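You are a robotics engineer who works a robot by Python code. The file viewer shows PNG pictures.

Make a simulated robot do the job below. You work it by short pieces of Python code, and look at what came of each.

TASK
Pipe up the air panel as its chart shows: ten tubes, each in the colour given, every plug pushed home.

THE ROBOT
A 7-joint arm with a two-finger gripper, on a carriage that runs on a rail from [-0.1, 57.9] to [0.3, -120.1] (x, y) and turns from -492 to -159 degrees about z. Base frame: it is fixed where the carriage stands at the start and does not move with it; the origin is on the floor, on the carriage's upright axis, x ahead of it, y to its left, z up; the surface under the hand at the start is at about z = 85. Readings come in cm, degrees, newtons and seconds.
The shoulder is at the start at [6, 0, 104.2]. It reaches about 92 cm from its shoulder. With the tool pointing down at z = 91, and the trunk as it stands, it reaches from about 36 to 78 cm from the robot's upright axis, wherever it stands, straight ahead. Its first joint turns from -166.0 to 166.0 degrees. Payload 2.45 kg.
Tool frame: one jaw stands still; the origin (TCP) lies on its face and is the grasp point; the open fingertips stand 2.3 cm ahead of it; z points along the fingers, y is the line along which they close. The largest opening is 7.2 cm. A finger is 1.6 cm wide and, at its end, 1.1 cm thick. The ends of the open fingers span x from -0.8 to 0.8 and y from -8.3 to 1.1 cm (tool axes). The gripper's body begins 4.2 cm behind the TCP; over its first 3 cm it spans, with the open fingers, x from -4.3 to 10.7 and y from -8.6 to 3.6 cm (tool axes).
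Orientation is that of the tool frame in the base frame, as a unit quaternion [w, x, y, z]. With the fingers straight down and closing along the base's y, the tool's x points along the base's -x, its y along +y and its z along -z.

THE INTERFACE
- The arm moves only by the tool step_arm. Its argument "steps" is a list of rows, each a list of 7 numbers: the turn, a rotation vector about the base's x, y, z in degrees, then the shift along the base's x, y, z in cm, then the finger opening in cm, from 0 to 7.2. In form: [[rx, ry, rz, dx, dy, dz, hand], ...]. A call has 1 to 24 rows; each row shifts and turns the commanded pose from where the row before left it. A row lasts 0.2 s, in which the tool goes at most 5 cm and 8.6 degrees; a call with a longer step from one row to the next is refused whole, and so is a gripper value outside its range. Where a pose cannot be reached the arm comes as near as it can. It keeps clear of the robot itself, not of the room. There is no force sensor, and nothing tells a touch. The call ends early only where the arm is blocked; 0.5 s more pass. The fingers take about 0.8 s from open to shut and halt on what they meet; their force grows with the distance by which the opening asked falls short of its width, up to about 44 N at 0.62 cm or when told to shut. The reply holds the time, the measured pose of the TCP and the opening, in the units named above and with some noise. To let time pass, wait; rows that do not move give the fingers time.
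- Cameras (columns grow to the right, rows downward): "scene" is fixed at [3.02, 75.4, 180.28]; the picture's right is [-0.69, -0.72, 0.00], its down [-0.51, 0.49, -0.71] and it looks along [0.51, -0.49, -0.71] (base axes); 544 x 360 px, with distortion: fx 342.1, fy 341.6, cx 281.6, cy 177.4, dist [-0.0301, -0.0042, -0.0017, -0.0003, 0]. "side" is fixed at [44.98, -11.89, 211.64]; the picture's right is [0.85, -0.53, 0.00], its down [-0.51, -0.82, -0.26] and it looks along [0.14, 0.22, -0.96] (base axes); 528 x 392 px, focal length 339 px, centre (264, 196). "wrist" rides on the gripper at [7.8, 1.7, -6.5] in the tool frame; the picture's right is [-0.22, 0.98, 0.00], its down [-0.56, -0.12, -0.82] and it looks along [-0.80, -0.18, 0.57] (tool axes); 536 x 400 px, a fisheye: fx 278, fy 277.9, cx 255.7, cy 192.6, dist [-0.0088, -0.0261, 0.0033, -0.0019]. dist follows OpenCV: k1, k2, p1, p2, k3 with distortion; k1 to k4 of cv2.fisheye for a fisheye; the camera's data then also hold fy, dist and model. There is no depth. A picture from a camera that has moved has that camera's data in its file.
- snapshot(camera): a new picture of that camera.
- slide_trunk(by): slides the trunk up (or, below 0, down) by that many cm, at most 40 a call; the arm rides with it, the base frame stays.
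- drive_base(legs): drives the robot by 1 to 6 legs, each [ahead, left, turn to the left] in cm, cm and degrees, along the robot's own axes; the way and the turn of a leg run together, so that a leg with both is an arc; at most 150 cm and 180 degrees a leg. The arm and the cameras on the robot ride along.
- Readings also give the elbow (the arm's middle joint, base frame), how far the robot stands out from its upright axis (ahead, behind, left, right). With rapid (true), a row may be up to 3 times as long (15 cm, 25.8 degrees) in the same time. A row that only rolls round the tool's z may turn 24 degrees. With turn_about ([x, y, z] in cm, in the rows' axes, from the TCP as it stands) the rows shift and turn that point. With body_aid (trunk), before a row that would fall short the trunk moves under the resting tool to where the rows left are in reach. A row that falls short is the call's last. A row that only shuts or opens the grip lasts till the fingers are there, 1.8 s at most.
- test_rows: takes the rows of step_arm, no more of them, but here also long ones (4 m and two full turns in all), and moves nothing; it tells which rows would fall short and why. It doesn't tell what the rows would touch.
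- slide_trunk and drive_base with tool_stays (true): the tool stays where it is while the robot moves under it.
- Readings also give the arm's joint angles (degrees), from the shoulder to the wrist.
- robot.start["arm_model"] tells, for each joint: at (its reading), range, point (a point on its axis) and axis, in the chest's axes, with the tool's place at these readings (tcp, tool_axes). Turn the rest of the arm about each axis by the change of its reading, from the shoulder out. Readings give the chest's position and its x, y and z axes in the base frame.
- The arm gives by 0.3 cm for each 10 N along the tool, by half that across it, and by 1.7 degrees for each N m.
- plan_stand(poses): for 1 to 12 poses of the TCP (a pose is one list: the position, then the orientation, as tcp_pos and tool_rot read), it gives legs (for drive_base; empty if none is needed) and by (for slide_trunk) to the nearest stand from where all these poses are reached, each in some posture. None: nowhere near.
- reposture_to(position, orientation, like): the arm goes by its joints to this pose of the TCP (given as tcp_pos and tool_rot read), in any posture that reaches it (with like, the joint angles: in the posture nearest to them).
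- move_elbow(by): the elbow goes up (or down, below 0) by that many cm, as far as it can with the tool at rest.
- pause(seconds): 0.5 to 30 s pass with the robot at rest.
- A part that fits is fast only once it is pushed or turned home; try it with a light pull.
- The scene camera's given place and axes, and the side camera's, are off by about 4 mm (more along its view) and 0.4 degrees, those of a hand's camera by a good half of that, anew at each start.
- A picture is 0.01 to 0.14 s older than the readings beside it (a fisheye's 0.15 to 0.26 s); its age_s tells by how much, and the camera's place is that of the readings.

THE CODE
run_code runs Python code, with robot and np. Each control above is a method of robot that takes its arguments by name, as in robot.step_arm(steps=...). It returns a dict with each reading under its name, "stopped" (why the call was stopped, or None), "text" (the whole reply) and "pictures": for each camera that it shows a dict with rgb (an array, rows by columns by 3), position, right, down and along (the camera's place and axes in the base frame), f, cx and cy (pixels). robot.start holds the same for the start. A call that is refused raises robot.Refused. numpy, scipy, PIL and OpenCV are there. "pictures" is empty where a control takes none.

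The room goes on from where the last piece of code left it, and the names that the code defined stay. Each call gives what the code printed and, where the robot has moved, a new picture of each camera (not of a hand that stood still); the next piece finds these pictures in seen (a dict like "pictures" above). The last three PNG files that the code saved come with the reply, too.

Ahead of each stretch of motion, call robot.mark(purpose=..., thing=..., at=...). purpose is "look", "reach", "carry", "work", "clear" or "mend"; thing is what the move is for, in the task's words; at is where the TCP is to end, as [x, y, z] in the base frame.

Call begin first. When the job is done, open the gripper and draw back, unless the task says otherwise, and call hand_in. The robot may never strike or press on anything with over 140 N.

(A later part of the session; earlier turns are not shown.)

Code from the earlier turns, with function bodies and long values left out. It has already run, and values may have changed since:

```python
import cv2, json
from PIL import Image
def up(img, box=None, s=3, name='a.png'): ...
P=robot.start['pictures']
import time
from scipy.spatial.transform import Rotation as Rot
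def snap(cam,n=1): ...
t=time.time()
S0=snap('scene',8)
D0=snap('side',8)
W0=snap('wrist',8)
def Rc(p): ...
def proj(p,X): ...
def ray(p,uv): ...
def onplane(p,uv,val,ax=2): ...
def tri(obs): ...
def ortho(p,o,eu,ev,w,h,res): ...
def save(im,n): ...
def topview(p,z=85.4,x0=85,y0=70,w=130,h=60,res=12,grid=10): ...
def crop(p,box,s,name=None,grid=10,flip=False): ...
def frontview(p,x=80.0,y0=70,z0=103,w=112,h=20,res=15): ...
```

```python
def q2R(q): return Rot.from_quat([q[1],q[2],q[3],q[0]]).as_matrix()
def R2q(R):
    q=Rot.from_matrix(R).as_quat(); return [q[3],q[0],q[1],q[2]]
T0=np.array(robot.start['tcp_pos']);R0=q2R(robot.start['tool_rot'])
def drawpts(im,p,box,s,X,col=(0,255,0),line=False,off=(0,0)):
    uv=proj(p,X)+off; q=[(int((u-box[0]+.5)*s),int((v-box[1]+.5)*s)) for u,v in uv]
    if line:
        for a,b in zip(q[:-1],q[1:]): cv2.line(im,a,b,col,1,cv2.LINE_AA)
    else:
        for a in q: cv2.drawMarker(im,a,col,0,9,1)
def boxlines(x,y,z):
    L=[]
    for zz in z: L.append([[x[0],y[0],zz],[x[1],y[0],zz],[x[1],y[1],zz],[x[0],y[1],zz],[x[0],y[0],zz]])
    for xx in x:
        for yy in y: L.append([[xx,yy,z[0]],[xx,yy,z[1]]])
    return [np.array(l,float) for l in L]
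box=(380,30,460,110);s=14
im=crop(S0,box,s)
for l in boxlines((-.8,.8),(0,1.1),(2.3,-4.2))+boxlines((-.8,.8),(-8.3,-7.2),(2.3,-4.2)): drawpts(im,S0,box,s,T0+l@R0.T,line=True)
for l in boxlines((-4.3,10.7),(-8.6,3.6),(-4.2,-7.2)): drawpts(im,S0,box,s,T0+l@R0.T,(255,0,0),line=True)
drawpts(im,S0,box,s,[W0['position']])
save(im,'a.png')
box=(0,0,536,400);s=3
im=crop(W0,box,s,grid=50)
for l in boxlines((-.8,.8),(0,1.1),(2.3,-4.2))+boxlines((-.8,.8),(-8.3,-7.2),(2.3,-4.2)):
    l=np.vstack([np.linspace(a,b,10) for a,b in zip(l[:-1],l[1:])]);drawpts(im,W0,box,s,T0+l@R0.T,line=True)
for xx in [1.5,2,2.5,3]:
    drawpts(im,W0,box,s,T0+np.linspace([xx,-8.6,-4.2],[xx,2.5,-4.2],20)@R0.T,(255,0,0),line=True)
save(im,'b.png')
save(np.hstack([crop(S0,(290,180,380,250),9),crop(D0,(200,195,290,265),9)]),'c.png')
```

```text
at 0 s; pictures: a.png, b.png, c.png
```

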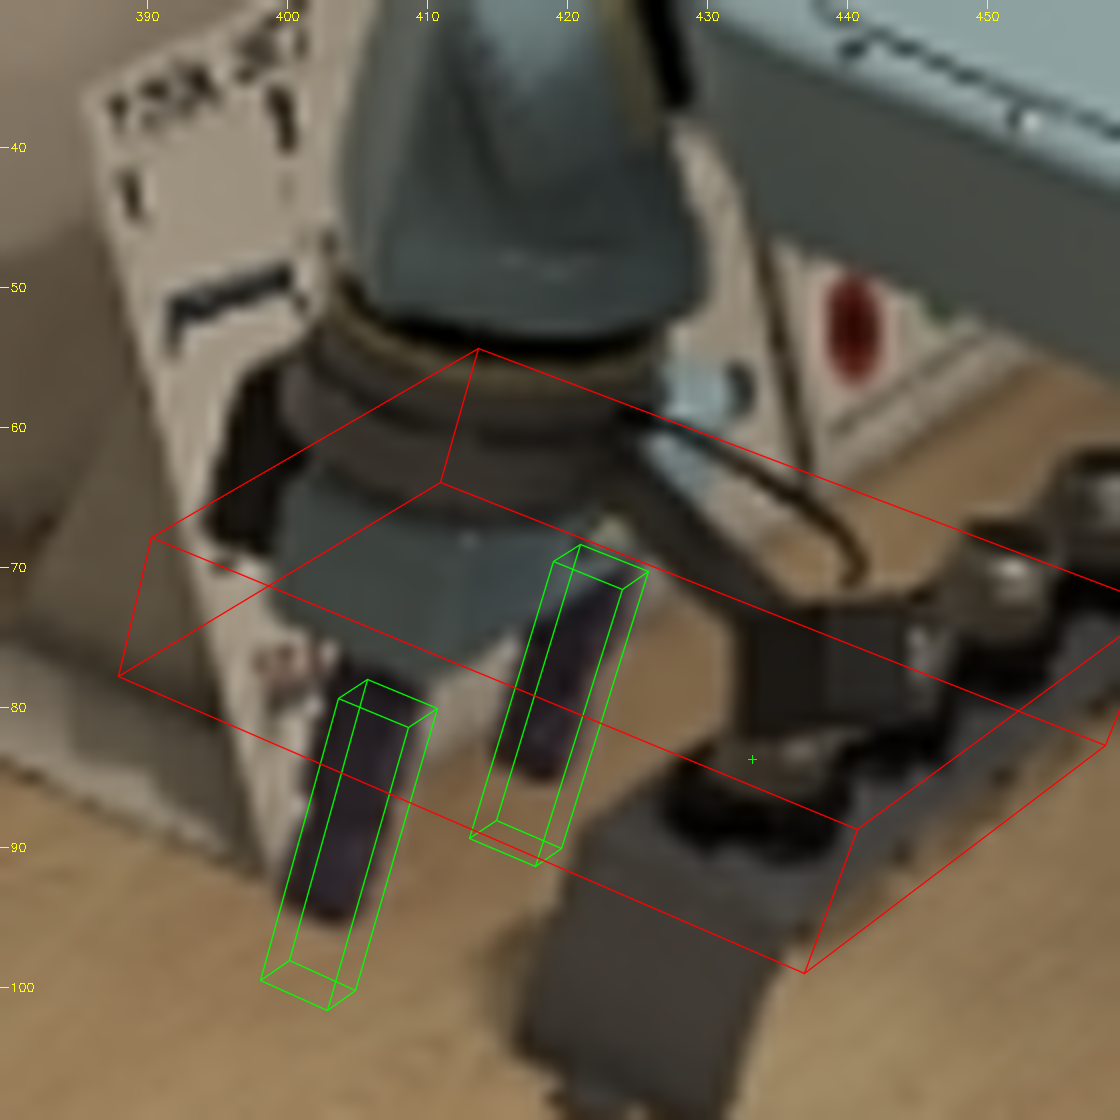

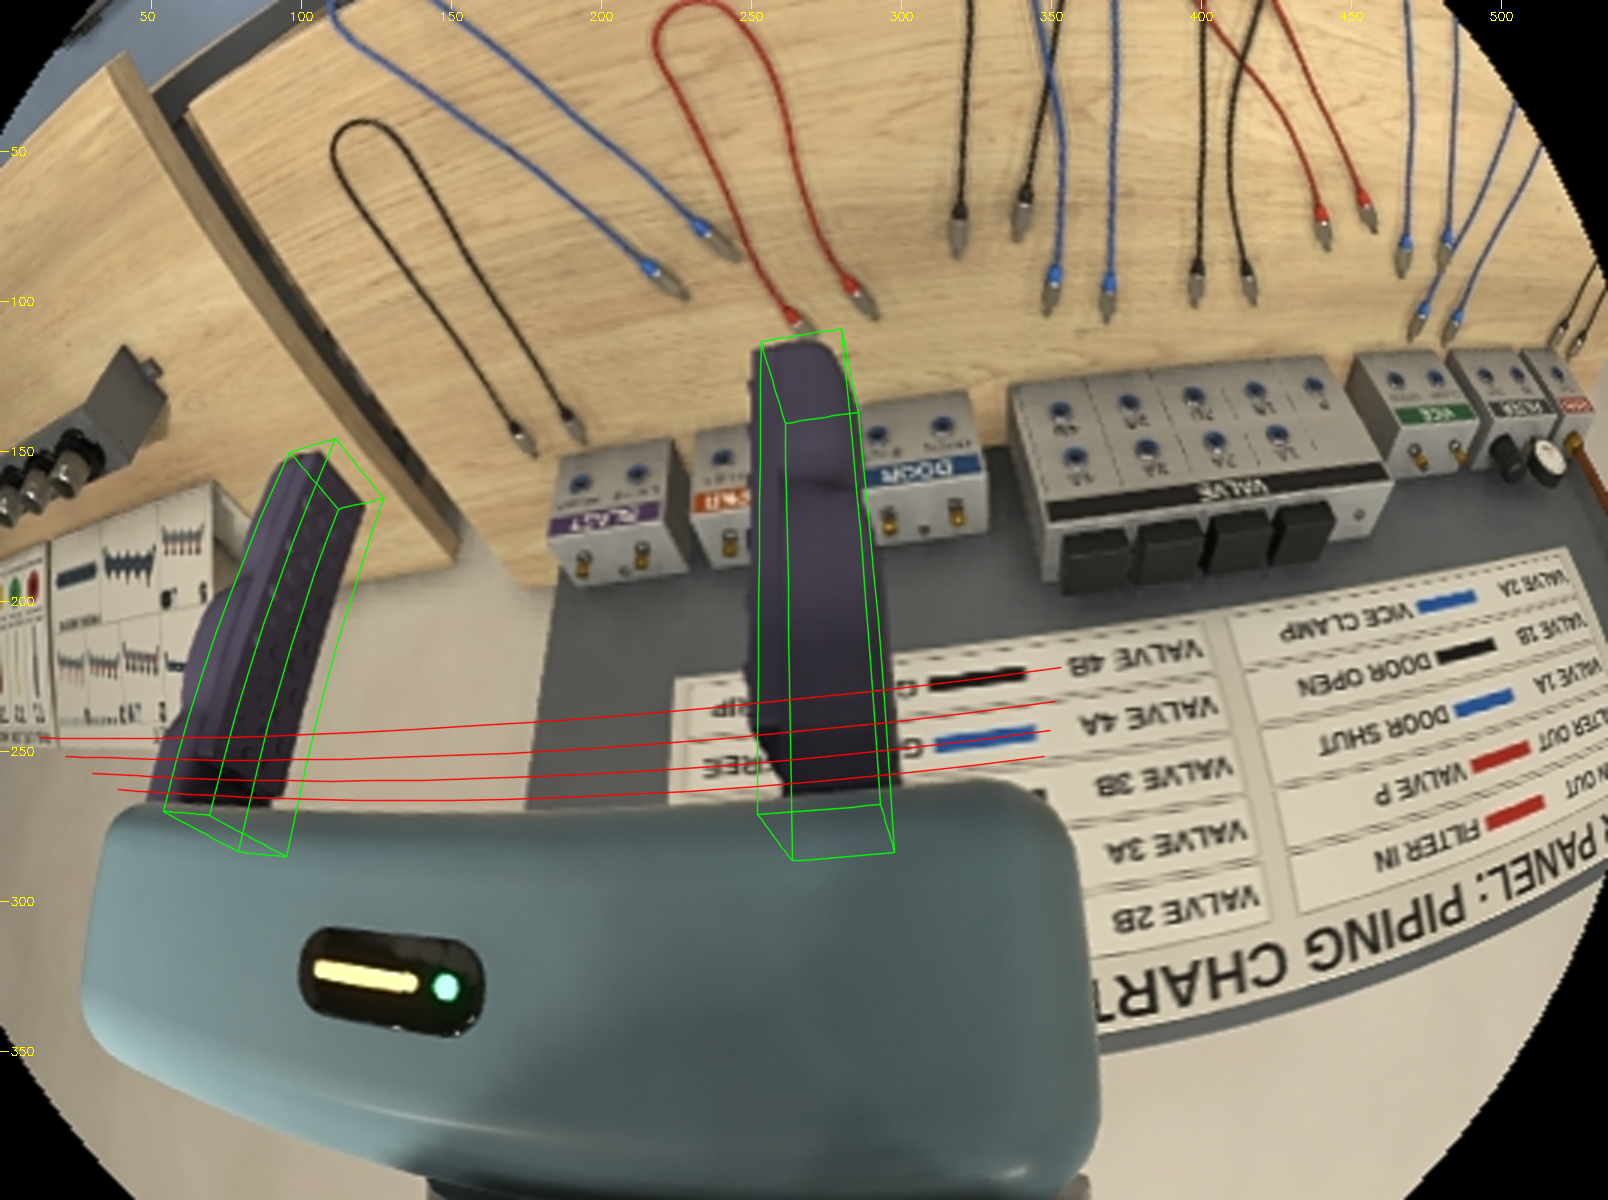

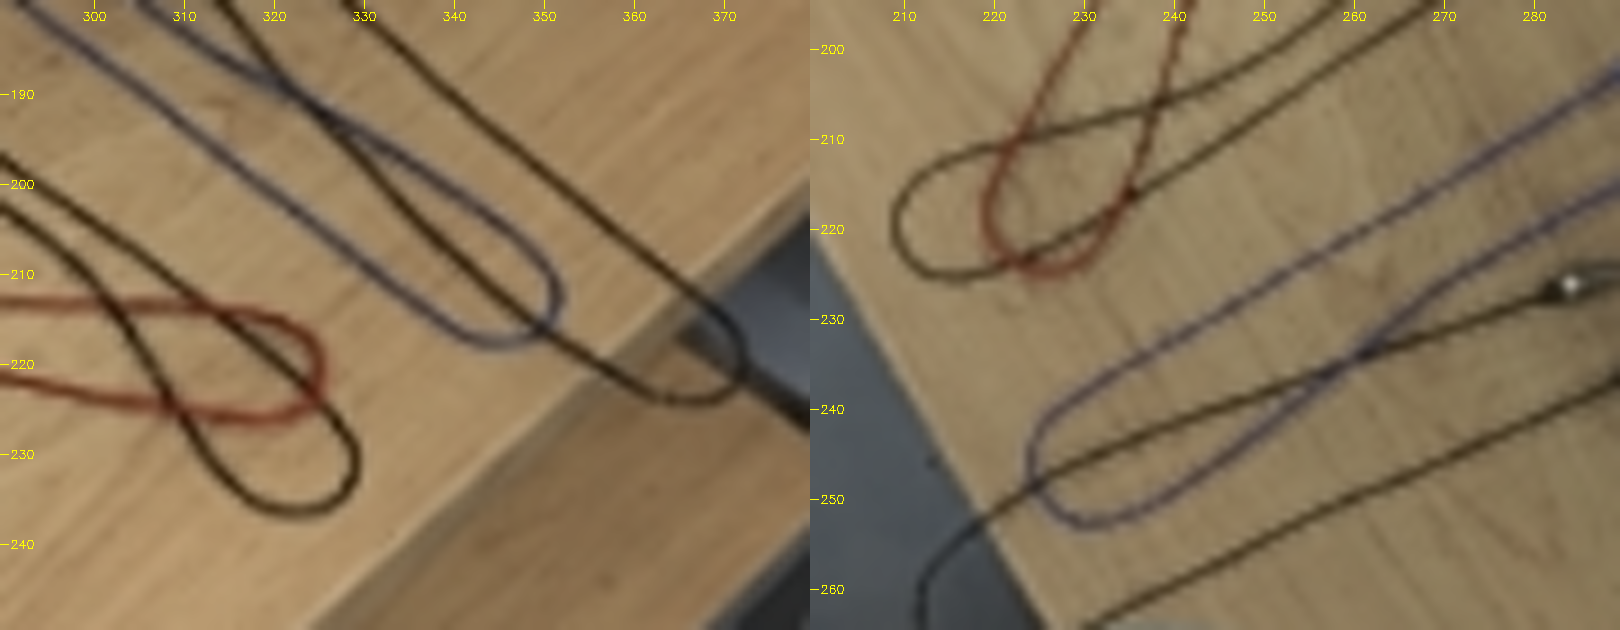

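```python
RD=np.diag([-1.,1,-1])
def ori(yaw=0,th=24,roll=0): return Rot.from_euler('z',yaw,degrees=True).as_matrix()@Rot.from_euler('x',roll,degrees=True).as_matrix()@Rot.from_euler('y',-th,degrees=True).as_matrix()@RD
class St: pass
st=St(); st.p=T0.copy(); st.R=RD.copy(); st.w=7.2; st.r=robot.start
LOG=[]
def mkrows(way,vmax=4.0,wmax=6.5,nmin=2,ease=True):
    # way: list of (p,R,w); smooth path through way points
    P=[st.p]+[np.array(a[0],float) for a in way];Rs=[st.R]+[a[1] for a in way];Ws=[st.w]+[a[2] for a in way]
    seg=[max(np.linalg.norm(P[i+1]-P[i])/vmax,np.degrees(Rot.from_matrix(Rs[i+1]@Rs[i].T).magnitude())/wmax,1e-3) for i in range(len(way))]
    cum=np.r_[0,np.cumsum(seg)];L=cum[-1]
    n=max(nmin,int(np.ceil(L+(1.6 if ease else 0))))
    v=np.ones(n)
    if ease and n>=3:
        v[0]=.45;v[-1]=.35
        if n>=5: v[1]=.85;v[-2]=.75
    s=np.cumsum(v)/v.sum()*L
    rows=[];p0=st.p;Rp=st.R
    for t in s:
        i=min(np.searchsorted(cum,t-1e-9)-1,len(way)-1);i=max(i,0);f=(t-cum[i])/seg[i]
        p=P[i]+f*(P[i+1]-P[i]);R=Rot.from_rotvec(f*Rot.from_matrix(Rs[i+1]@Rs[i].T).as_rotvec()).as_matrix()@Rs[i]
        w=Ws[i]+f*(Ws[i+1]-Ws[i])
        rows.append([*np.degrees(Rot.from_matrix(R@Rp.T).as_rotvec()),*(p-p0),float(np.clip(w,0,7.2))]);p0=p;Rp=R
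    return [[float(x) for x in r] for r in rows]
def send(rows):
    for i in range(0,len(rows),24):
        ch=rows[i:i+24]
        r=robot.step_arm(steps=ch)
        for a in ch:
            st.p=st.p+np.array(a[3:6]);st.R=Rot.from_rotvec(np.radians(a[:3])).as_matrix()@st.R;st.w=a[6]
        st.r=r;LOG.append((st.p.copy(),st.R.copy(),{k:v for k,v in r.items() if k!='pictures'}))
        e=np.array(r['tcp_pos'])-st.p;er=np.degrees(Rot.from_matrix(q2R(r['tool_rot'])@st.R.T).as_rotvec())
        print('t',r['time'],'tcp',r['tcp_pos'],'err',e.round(2),er.round(2),'w',r['width'],'q',r['joint angles'],'STOPPED '+str(r['stopped']) if r['stopped'] else '')
        if r['stopped']: print(r['text']);break
    return r
def go(way,**k): return send(mkrows(way,**k))
hover=np.array([69.5,17.2,92.5])
print(robot.test_rows(steps=mkrows([(hover,ori(0),3.0)]))['text'])
mid=np.array([54.5,2.5,111.])
robot.mark(purpose='reach',thing='black tube, plug for DOOR OPEN',at=[71,17.2,88])
r=go([(mid,ori(0,12),4.5)])
print(r['text'])
W1=snap('wrist',6);S1=snap('scene',6);D1=snap('side',4);W1['tcp']=r
print(W1['position'],W1['along'],r['pictures']['wrist']['position'])
save(cv2.resize(W1['rgb'][::-1,::-1],None,fx=3,fy=3,interpolation=cv2.INTER_CUBIC),'a.png')
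```

```text
every row is in reach
t 2.1 tcp [54.67, 2.49, 111.04] err [ 0.17 -0.01  0.04] [-0.14  0.18  0.22] w 4.46 q [-4.4, 16.5, -1.6, 104.1, -14.9, 55.4, -11.9] 
time: 2.1
tcp_pos: [54.67, 2.49, 111.04]
tool_rot: [0.103, -0.002, 0.995, -0.001]
width: 4.46
joint angles: [-4.4, 16.5, -1.6, 104.1, -14.9, 55.4, -11.9]
elbow: [21.1, 0.97, 141.97]
joints allow a turn about the tool's z of: [300.0, -190.0]
trunk travel left (down, up): [-52.5, 6.5]
robot x, y, heading: [-0.33, -0.26, -0.1]
stands out: [57.9, 22.8, 78.9, 141.1]
chest position: [-0.07, 0.03, 104.36]
chest axes: [[1.0, 0.0, 0.0001], [0.0, 1.0, 0.0], [-0.0001, 0.0, 1.0]]
Traceback (most recent call last):
  File "code5", line 44, in <module>
    print(W1['position'],W1['along'],r['pictures']['wrist']['position'])
                                     ~~~~~~~~~~~~~^^^^^^^^^
KeyError: 'wrist'
at 2 s; pictures: scene, wrist, side
```

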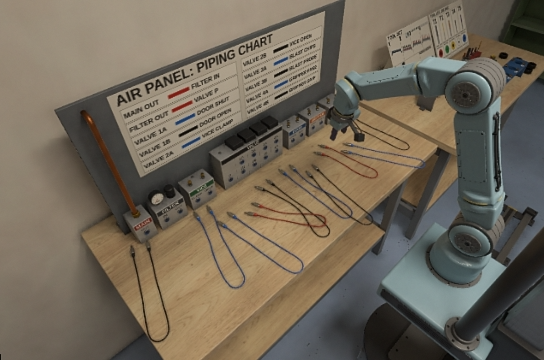

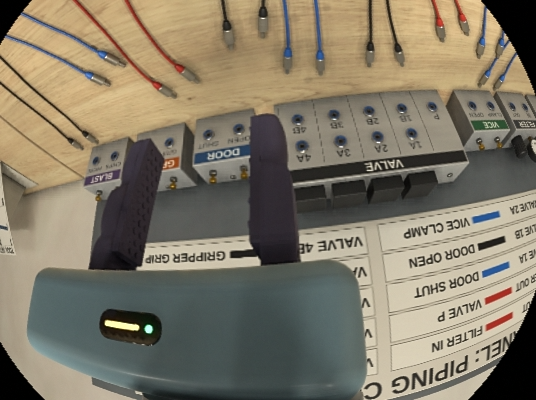

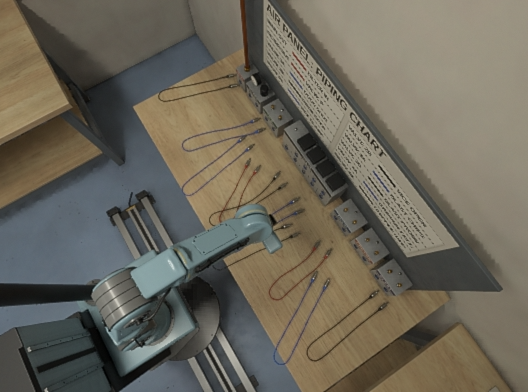

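```python
def campose_tool(p,pos,R): return R.T@(p['position']-pos), R.T@Rc(p)
print(campose_tool(W1,np.array(r['tcp_pos']),q2R(r['tool_rot'])))
print(campose_tool(W0,T0,R0))
print([robot.snapshot(camera='wrist')['pictures']['wrist']['position'] for i in range(4)])
save(np.vstack([frontview(W1,res=17,w=105,y0=67),frontview(W0,res=17,w=105,y0=67)]),'a.png')
crop(W1,(180,0,460,170),6,'b.png')
save(ortho(S1,[88.5,50,135],[0,-1,0],[0,0,-1],85,38,18),'c.png')
```

```text
(array([ 7.72566618,  1.83193422, -6.59677945]), array([[-2.19225938e-01, -5.57831169e-01, -8.00477592e-01],
       [ 9.75673721e-01, -1.26081625e-01, -1.79343842e-01],
       [-8.81930429e-04, -8.20321773e-01,  5.71901575e-01]]))
(array([ 7.75674447,  1.65      , -6.63552674]), array([[-2.17558316e-01, -5.59749853e-01, -7.99592697e-01],
       [ 9.76047148e-01, -1.25258358e-01, -1.77882849e-01],
       [-5.85770201e-04, -8.19140065e-01,  5.73593245e-01]]))
[array([ 45.75,   4.3 , 115.91]), array([ 45.75,   4.3 , 115.91]), array([ 45.75,   4.3 , 115.91]), array([ 45.75,   4.3 , 115.91])]
at 2 s; pictures: a.png, b.png, c.png
```

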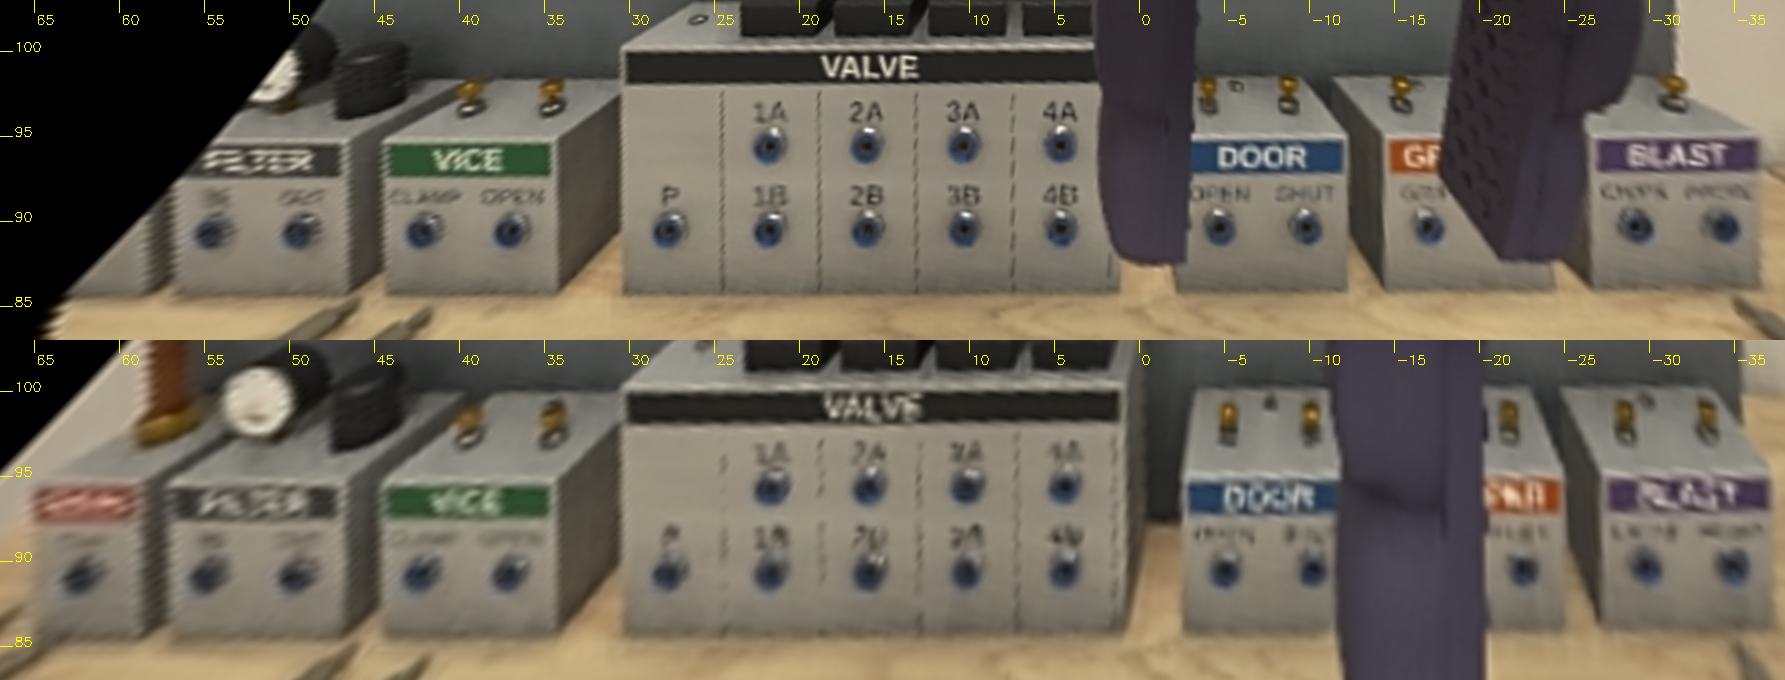

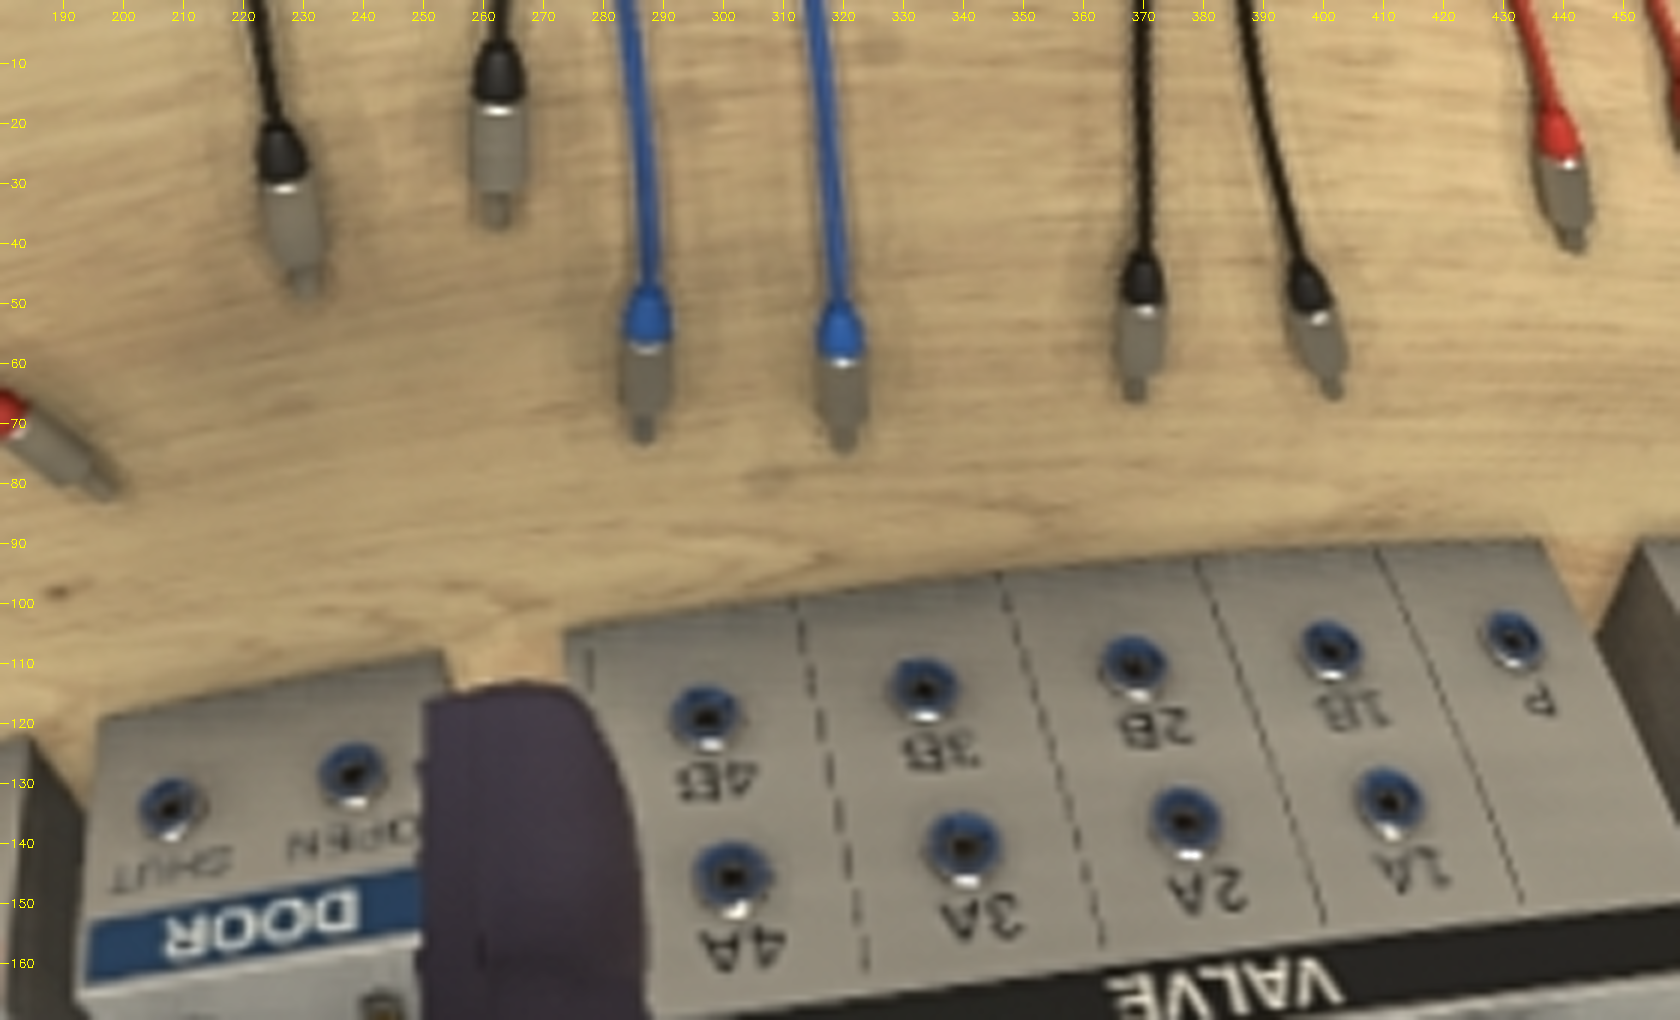

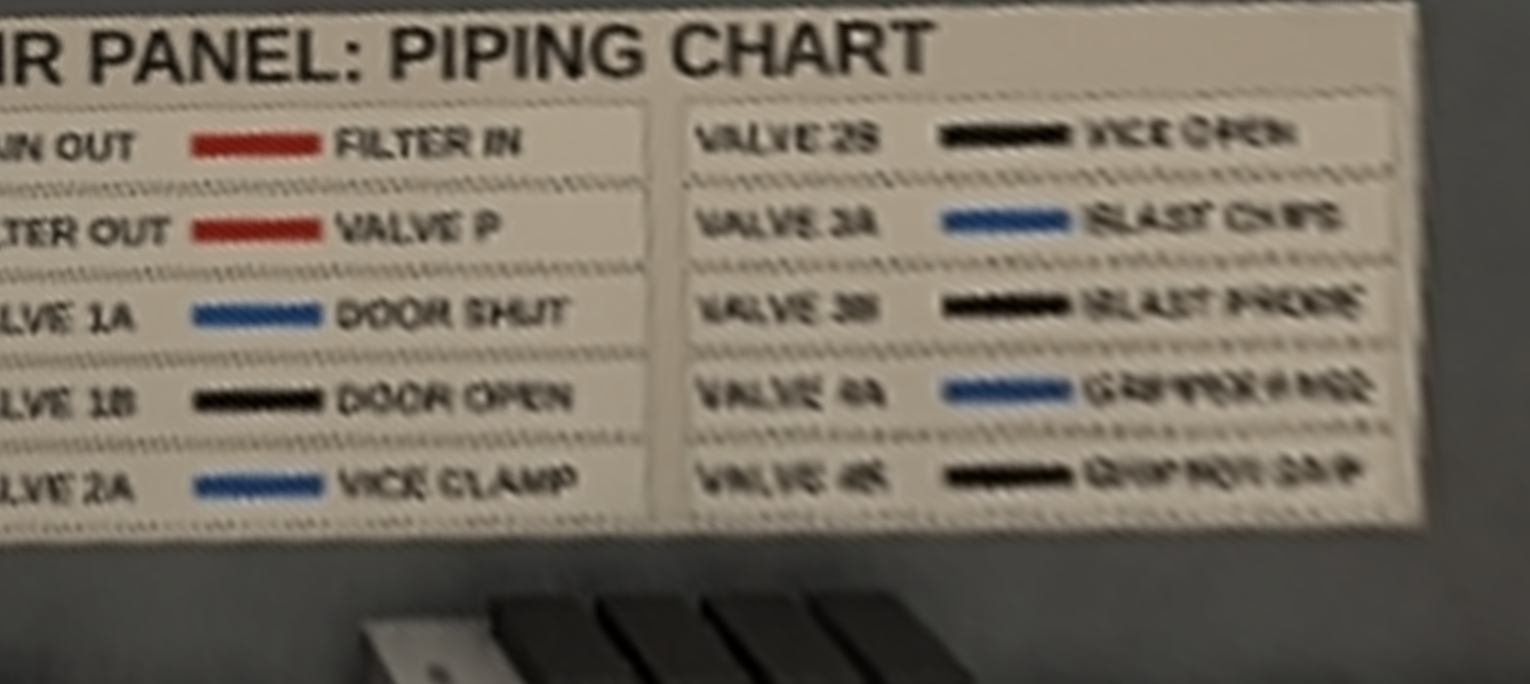

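```python
def F(p): return p.get('f32',p['rgb'].astype(np.float32))
def orthof(p,o,eu,ev,w,h,res):
    U,V=np.meshgrid(np.arange(0,w,1/res),np.arange(0,h,1/res))
    X=np.array(o)+U.reshape(-1,1)*np.array(eu)+V.reshape(-1,1)*np.array(ev)
    uv=proj(p,X).astype(np.float32)
    return cv2.remap(F(p),uv[:,0].reshape(U.shape),uv[:,1].reshape(U.shape),cv2.INTER_CUBIC)
PORT0={'MAIN':(62.2,89.3),'FIN':(54.7,89.3),'FOUT':(49.5,89.3),'CLAMP':(42.2,89.3),'VOPEN':(37.0,89.3),'P':(27.7,89.4),'1B':(21.8,89.4),'2B':(16.0,89.4),'3B':(10.2,89.5),'4B':(4.5,89.5),'1A':(21.7,94.4),'2A':(16,94.4),'3A':(10.2,94.4),'4A':(4.5,94.4),'DOPEN':(-4.8,89.5),'DSHUT':(-10,89.5),'GRIP':(-17.1,89.5),'FREE':(-22.4,89.5),'CHIPS':(-29.4,89.6),'PROBE':(-34.6,89.6)}
def portblob(p,X,res=30):
    im=orthof(p,[X[0],X[1]+1.6,X[2]+1.6],[0,-1,0],[0,0,-1],3.2,3.2,res)
    b=(im[...,2]-im[...,0])/(im.sum(2)/3+15); bg=np.median(np.r_[b[0],b[-1],b[:,0],b[:,-1]])
    m=(b-bg>0.5*(np.percentile(b,95)-bg)).astype(np.uint8)
    n,l,s,c=cv2.connectedComponentsWithStats(m); k=1+np.argmax(s[1:,4])
    pts=np.argwhere(l==k)[:,::-1].astype(np.float32); h=cv2.convexHull(pts); M=cv2.moments(h)
    u,v=M['m10']/M['m00'],M['m01']/M['m00']
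    Y=np.array([X[0],X[1]+1.6-u/res,X[2]+1.6-v/res])
    return proj(p,Y)[0],np.sqrt(M['m00']/np.pi)/res
for k in ['FIN','FOUT','CLAMP','VOPEN','P','1B','2B','3B','4B','1A','2A','3A','4A','DOPEN','DSHUT','CHIPS','PROBE']:
    X=[80,*PORT0[k]];o=[(p,portblob(p,X)[0]) for p in (W0,W1)];Y,e=tri(o);print(k,Y.round(2),e,portblob(W1,X)[1].round(2))
save(np.vstack([topview(p,z=86.0,x0=80,y0=26,w=32,h=17,res=45,grid=2) for p in (W0,W1)]),'a.png')
```

```text
FIN [79.2  53.75 89.79] [array([-0.1,  0.2]), array([ 0.2, -0.3])] 0.83
FOUT [79.19 48.61 89.71] [array([-0.1,  0.2]), array([ 0.2, -0.3])] 0.83
CLAMP [79.54 41.84 89.52] [array([-0.1,  0.1]), array([ 0.1, -0.1])] 0.83
VOPEN [78.86 36.04 90.13] [array([-0.,  0.]), array([ 0., -0.])] 0.83
P [79.03 27.09 90.02] [array([0.2, 0. ]), array([-0.3, -0. ])] 0.84
1B [79.37 21.43 89.76] [array([0.4, 0.1]), array([-0.6, -0.3])] 0.84
2B [79.79 15.97 89.37] [array([0.3, 0.2]), array([-0.4, -0.3])] 0.81
3B [80.13 10.31 89.15] [array([0.4, 0.4]), array([-0.6, -0.6])] 0.86
4B [80.27  4.55 89.06] [array([0.2, 0.3]), array([-0.4, -0.4])] 0.85
1A [79.42 21.45 94.56] [array([0.5, 0.1]), array([-0.7, -0.2])] 0.86
2A [79.91 16.   94.27] [array([0.4, 0.2]), array([-0.6, -0.3])] 0.87
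3A [80.1  10.33 94.14] [array([0.4, 0.3]), array([-0.6, -0.5])] 0.86
4A [80.24  4.55 94.03] [array([0.4, 0.4]), array([-0.7, -0.7])] 0.87
DOPEN [80.44 -4.98 88.9 ] [array([0.3, 0.5]), array([-0.5, -0.7])] 0.84
DSHUT [ 80.53 -10.21  88.97] [array([0.2, 0.3]), array([-0.3, -0.4])] 0.85
CHIPS [ 80.7  -30.18  88.86] [array([0.2, 0.4]), array([-0.3, -0.5])] 0.84
PROBE [ 80.57 -35.3   89.01] [array([0.2, 0.3]), array([-0.2, -0.4])] 0.8
at 2 s; pictures: a.png
```

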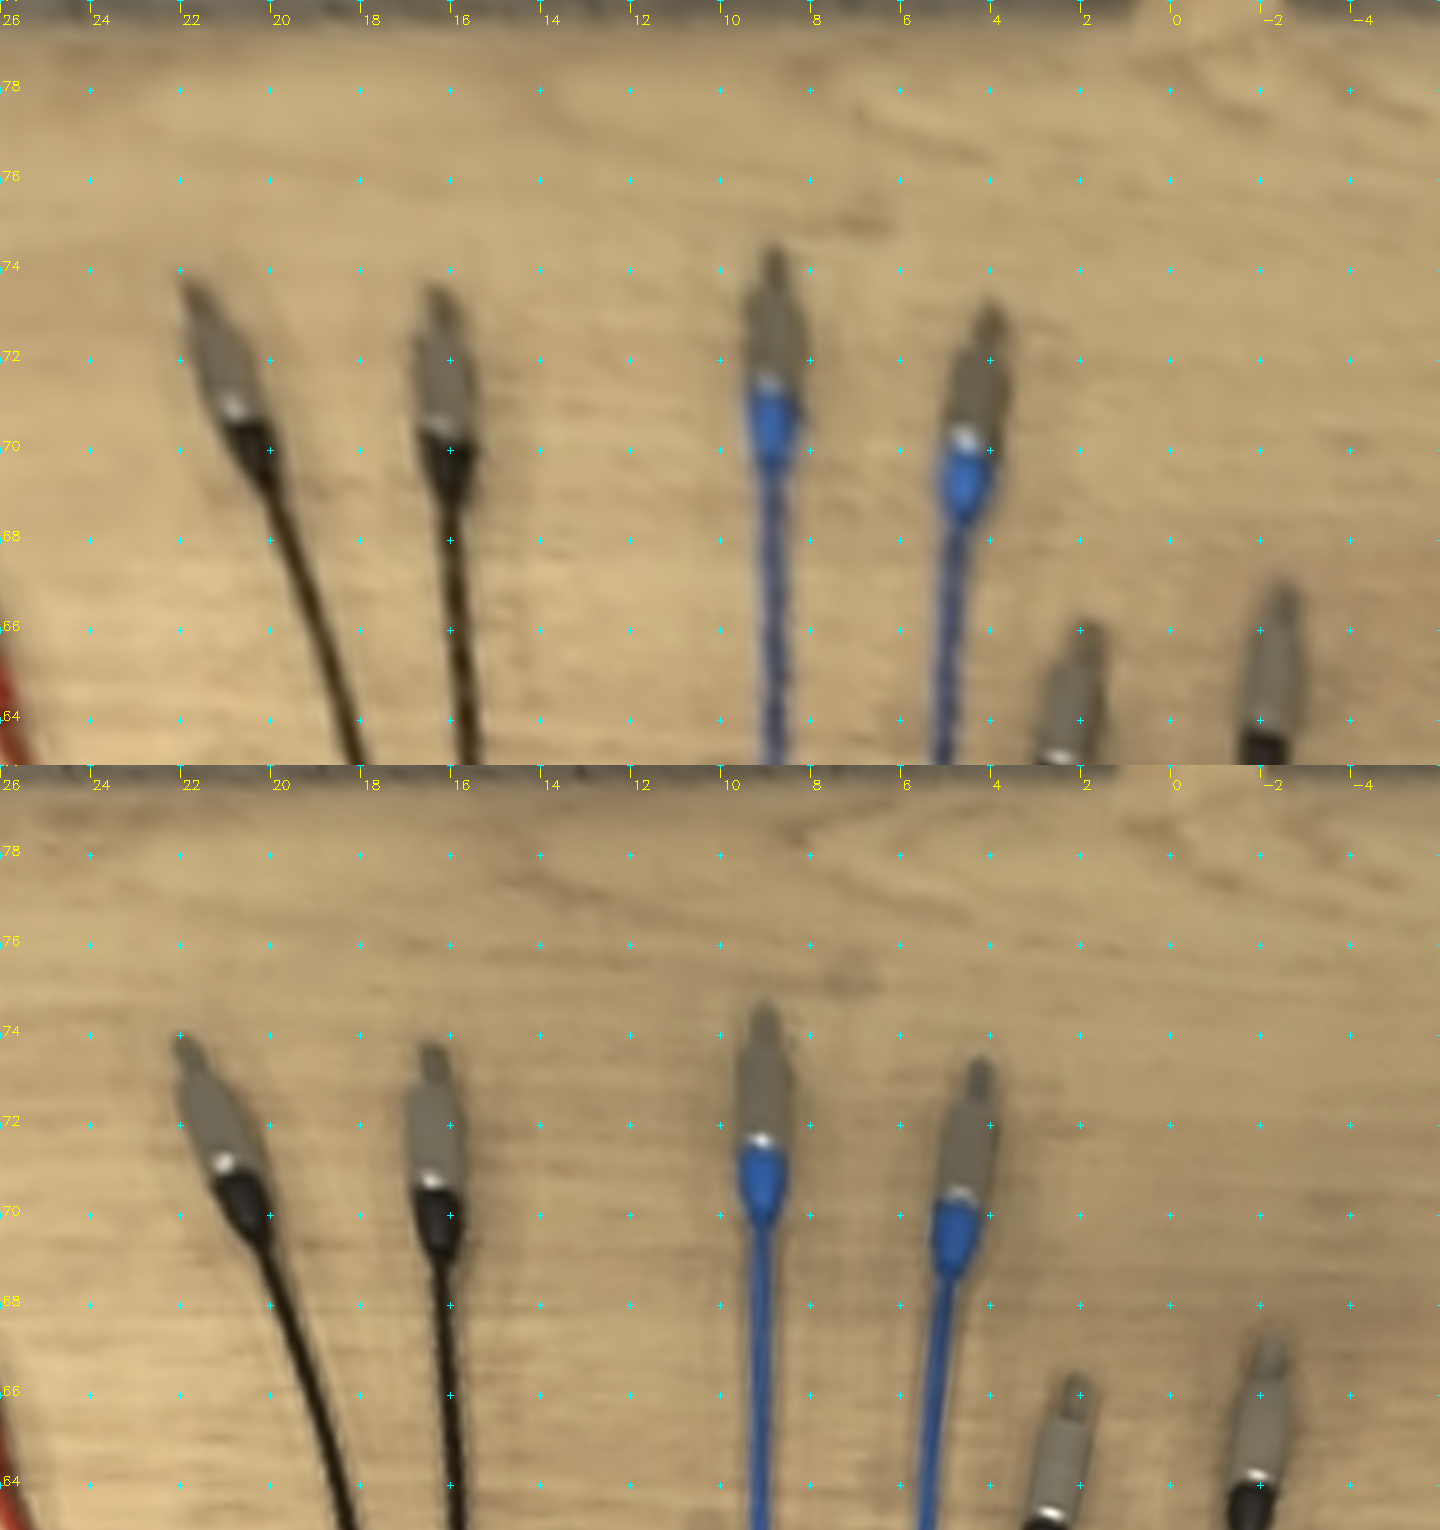

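```python
CT=np.array([7.8,1.7,-6.5]); CR=RD.T@Rc(W0)
def toolpose(p):
    R=Rc(p)@CR.T; return p['position']-R@CT,R
print(toolpose(W0)[0],toolpose(W1)[0],np.degrees(Rot.from_matrix(toolpose(W1)[1]@ori(0,12).T).as_rotvec()))
gp=np.array([0,-0.65,1.95])
R=ori(2);G=np.array([69.3,16.35+0.5,91.2])
way=[(np.array([64.0,13.5,99.5]),ori(1,20),3.2),(G-R@gp,R,2.6)]
r=go(way)
W2=snap('wrist',8);S2=snap('scene',6);D2=snap('side',4)
def rep(p):
    t,R=toolpose(p);print('tool',t.round(2),'dev',(t-st.p).round(2),np.degrees(Rot.from_matrix(R@st.R.T).as_rotvec()).round(2))
rep(W2)
crop(W2,(130,0,400,230),6,'a.png')
crop(S2,(220,100,340,220),10,'b.png')
```

```text
[ 41.24 -10.23 128.55] [ 54.71994829   2.60800783 111.15004305] [-0.12660717  0.17527048  0.11809506]
t 4.6 tcp [68.51, 17.4, 93.26] err [ 0.03 -0.07  0.28] [ 0.09  0.21 -0.22] w 2.57 q [-20.8, 46.1, -5.5, 88.4, -12.8, 26.4, 14.4] 
tool [68.37 17.5  93.14] dev [-0.12  0.03  0.16] [ 0.09  0.25 -0.21]
at 5 s; pictures: scene, wrist, side, a.png, b.png
```

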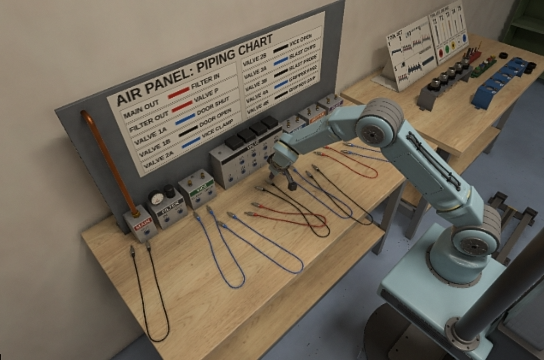

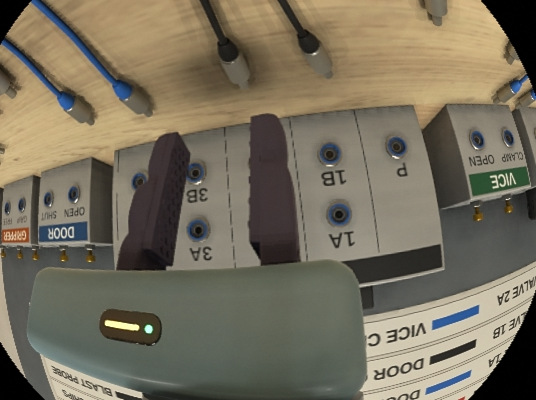

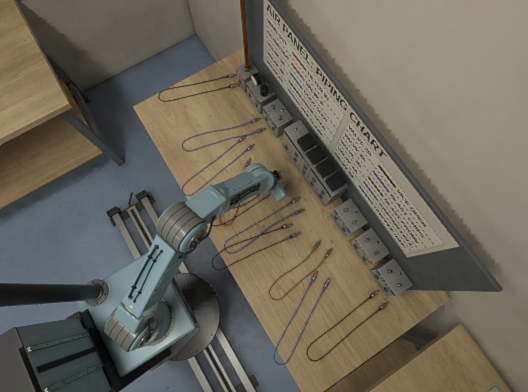

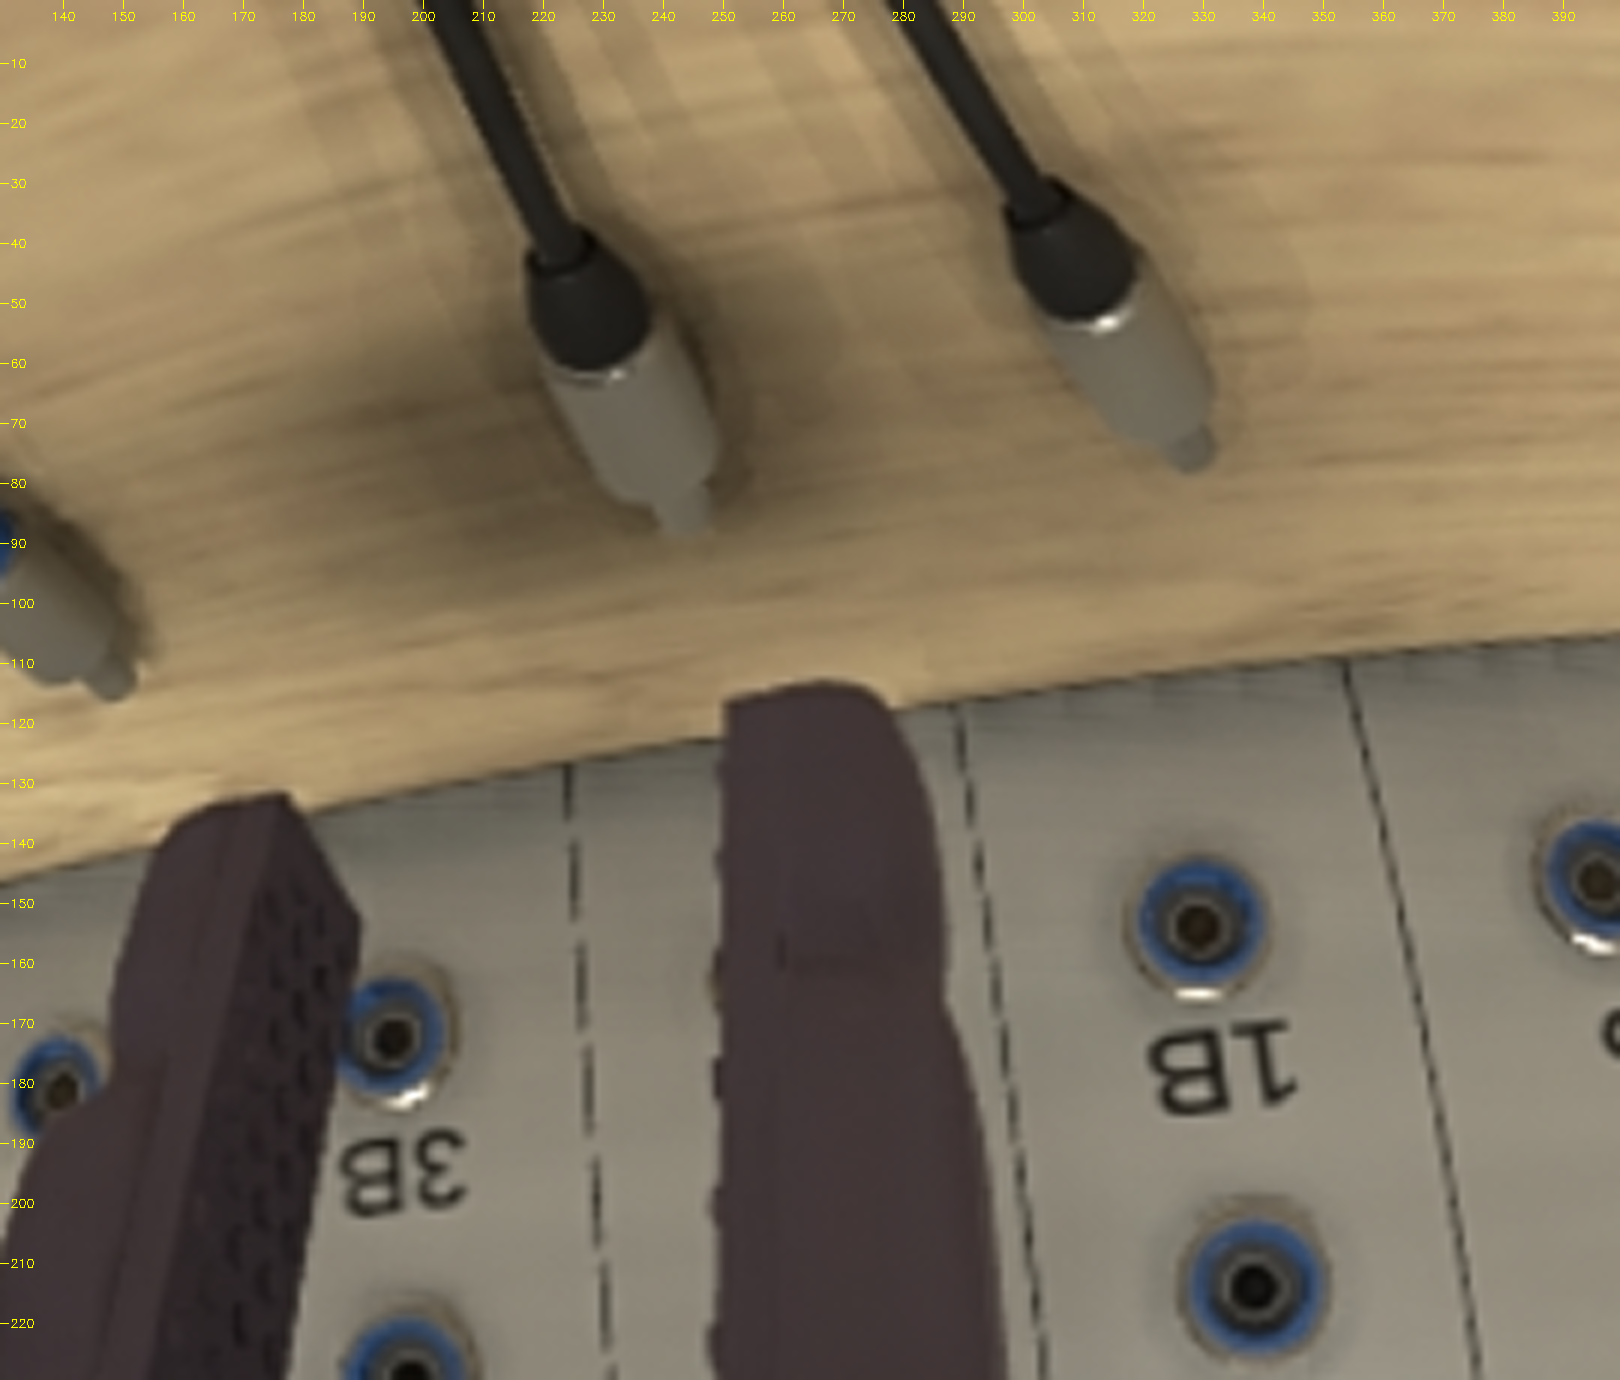

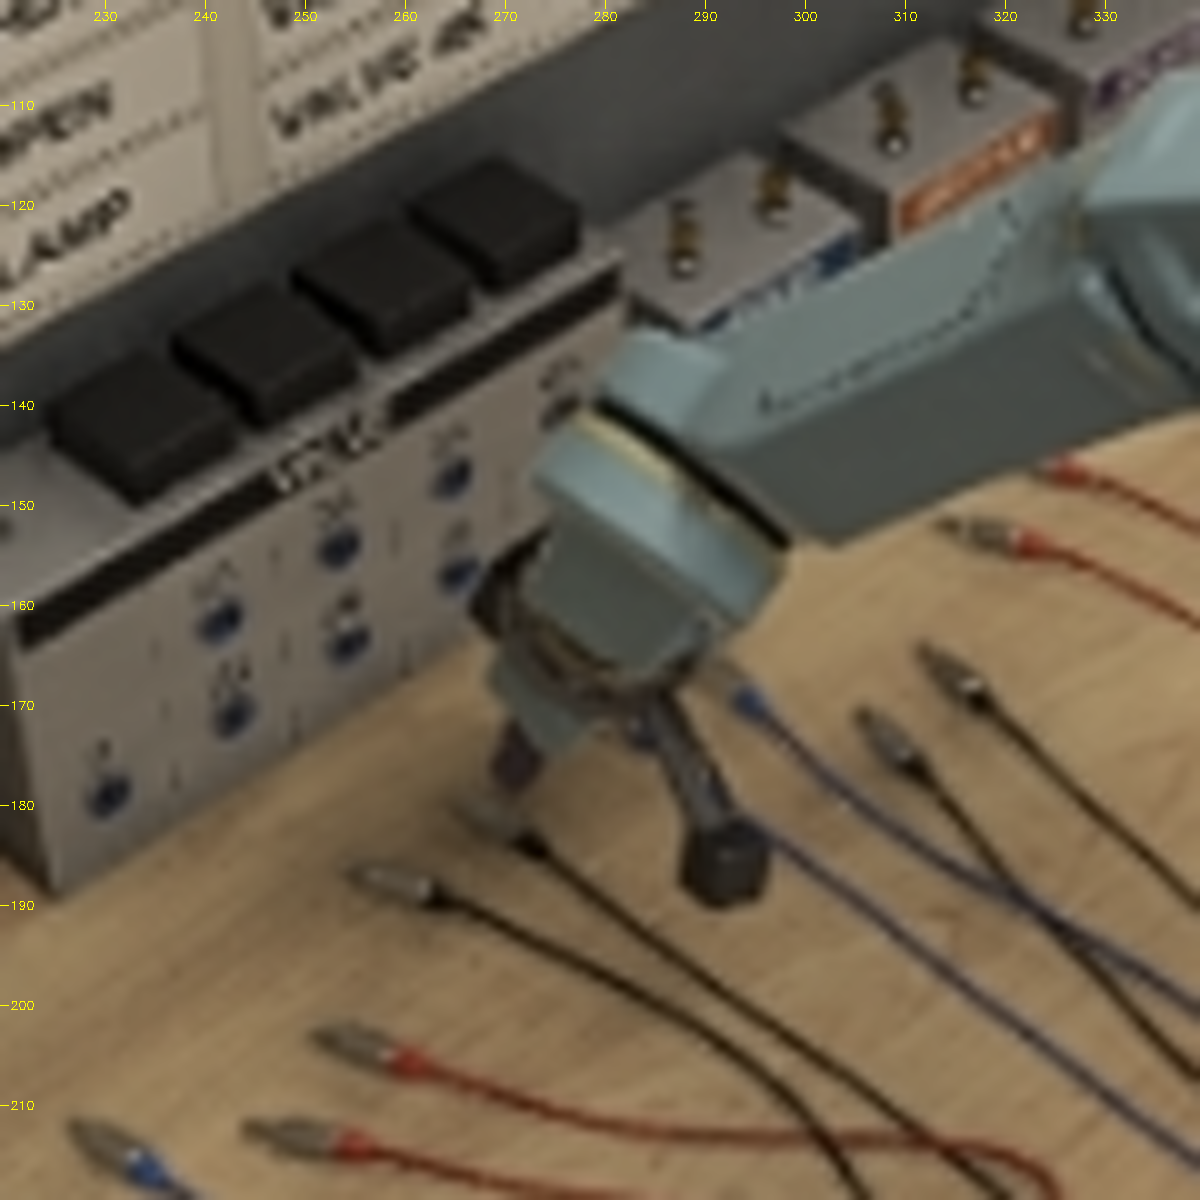

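```python
def gray(a): return a.mean(2)
def match_table(pa,pb,x,y,z=85.4,h=2.0,res=12,srch=1.0):
    A=gray(orthof(pa,[x+h,y+h,z],[0,-1,0],[-1,0,0],2*h,2*h,res));H=h+srch
    B=gray(orthof(pb,[x+H,y+H,z],[0,-1,0],[-1,0,0],2*H,2*H,res))
    f=lambda a:cv2.GaussianBlur(a,(0,0),1.5)-cv2.GaussianBlur(a,(0,0),7)
    c=cv2.matchTemplate(f(B),f(A),cv2.TM_CCOEFF_NORMED);v,u=np.unravel_index(c.argmax(),c.shape)
    if not(0<v<c.shape[0]-1 and 0<u<c.shape[1]-1): return None
    du=.5*(c[v,u-1]-c[v,u+1])/(c[v,u-1]-2*c[v,u]+c[v,u+1]);dv=.5*(c[v-1,u]-c[v+1,u])/(c[v-1,u]-2*c[v,u]+c[v+1,u])
    return c.max(),-(v+dv-srch*res)/res,-(u+du-srch*res)/res
for (x,y) in [(76.5,7),(77,13),(77,19),(77,24),(71,12.5),(72,25.5),(76.5,1),(76,28)]:
    print((x,y),np.round(match_table(W1,W2,x,y) or 0,2),np.round(match_table(W1,W0,x,y) or 0,2))
save(np.vstack([topview(p,z=85.4,x0=82,y0=32,w=36,h=15,res=40,grid=2) for p in (W1,W2)]),'a.png')
save(np.vstack([frontview(p,x=80.0,y0=46,w=62,z0=101,h=17,res=28) for p in (W0,W1,W2)]),'b.png')
for k in ['CLAMP','VOPEN','P','1B','1A','3A','DOPEN','DSHUT','GRIP']:
    X=[80,*PORT0[k]];o=[(p,portblob(p,X)[0]) for p in (W1,W2)];Y,e=tri(o);print(k,Y.round(2),e,portblob(W2,X)[1].round(2))
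```

```text
(76.5, 7) [ 0.46 -0.7  -0.56] [ 0.92 -0.16 -0.08]
(77, 13) [ 0.84 -0.56  0.25] [ 0.79 -0.18 -0.17]
(77, 19) 0 [ 0.76 -0.18 -0.18]
(77, 24) [ 0.8  -0.56 -0.03] [ 0.69 -0.15 -0.16]
(71, 12.5) [ 0.52 -0.48 -0.87] [ 0.71 -0.2  -0.19]
(72, 25.5) [ 0.91 -0.39 -0.09] [ 0.76 -0.2  -0.17]
(76.5, 1) [ 0.83 -0.52  0.55] [ 0.82 -0.16 -0.36]
(76, 28) [ 0.92 -0.52 -0.18] [ 0.85 -0.19 -0.2 ]
CLAMP [80.43 42.83 88.83] [array([ 0.1, -0.1]), array([-0.2,  0.1])] 0.83
VOPEN [80.61 37.73 88.77] [array([ 0., -0.]), array([-0.1,  0. ])] 0.84
P [80.51 28.12 88.86] [array([-0.2, -0.1]), array([0.4, 0.2])] 0.85
1B [80.49 22.05 88.89] [array([-0.3, -0.2]), array([0.7, 0.4])] 0.85
1A [80.42 22.03 93.96] [array([-0.2, -0.1]), array([0.5, 0.2])] 0.85
3A [80.33 10.4  94.01] [array([-0.5, -0.4]), array([0.8, 0.7])] 0.86
DOPEN [80.35 -4.92 89.04] [array([-0.3, -0.4]), array([0.5, 0.5])] 0.84
DSHUT [ 80.39 -10.17  89.04] [array([-0.3, -0.5]), array([0.5, 0.6])] 0.79
GRIP [ 80.36 -17.38  89.05] [array([-0.2, -0.3]), array([0.3, 0.4])] 0.84
at 5 s; pictures: a.png, b.png
```

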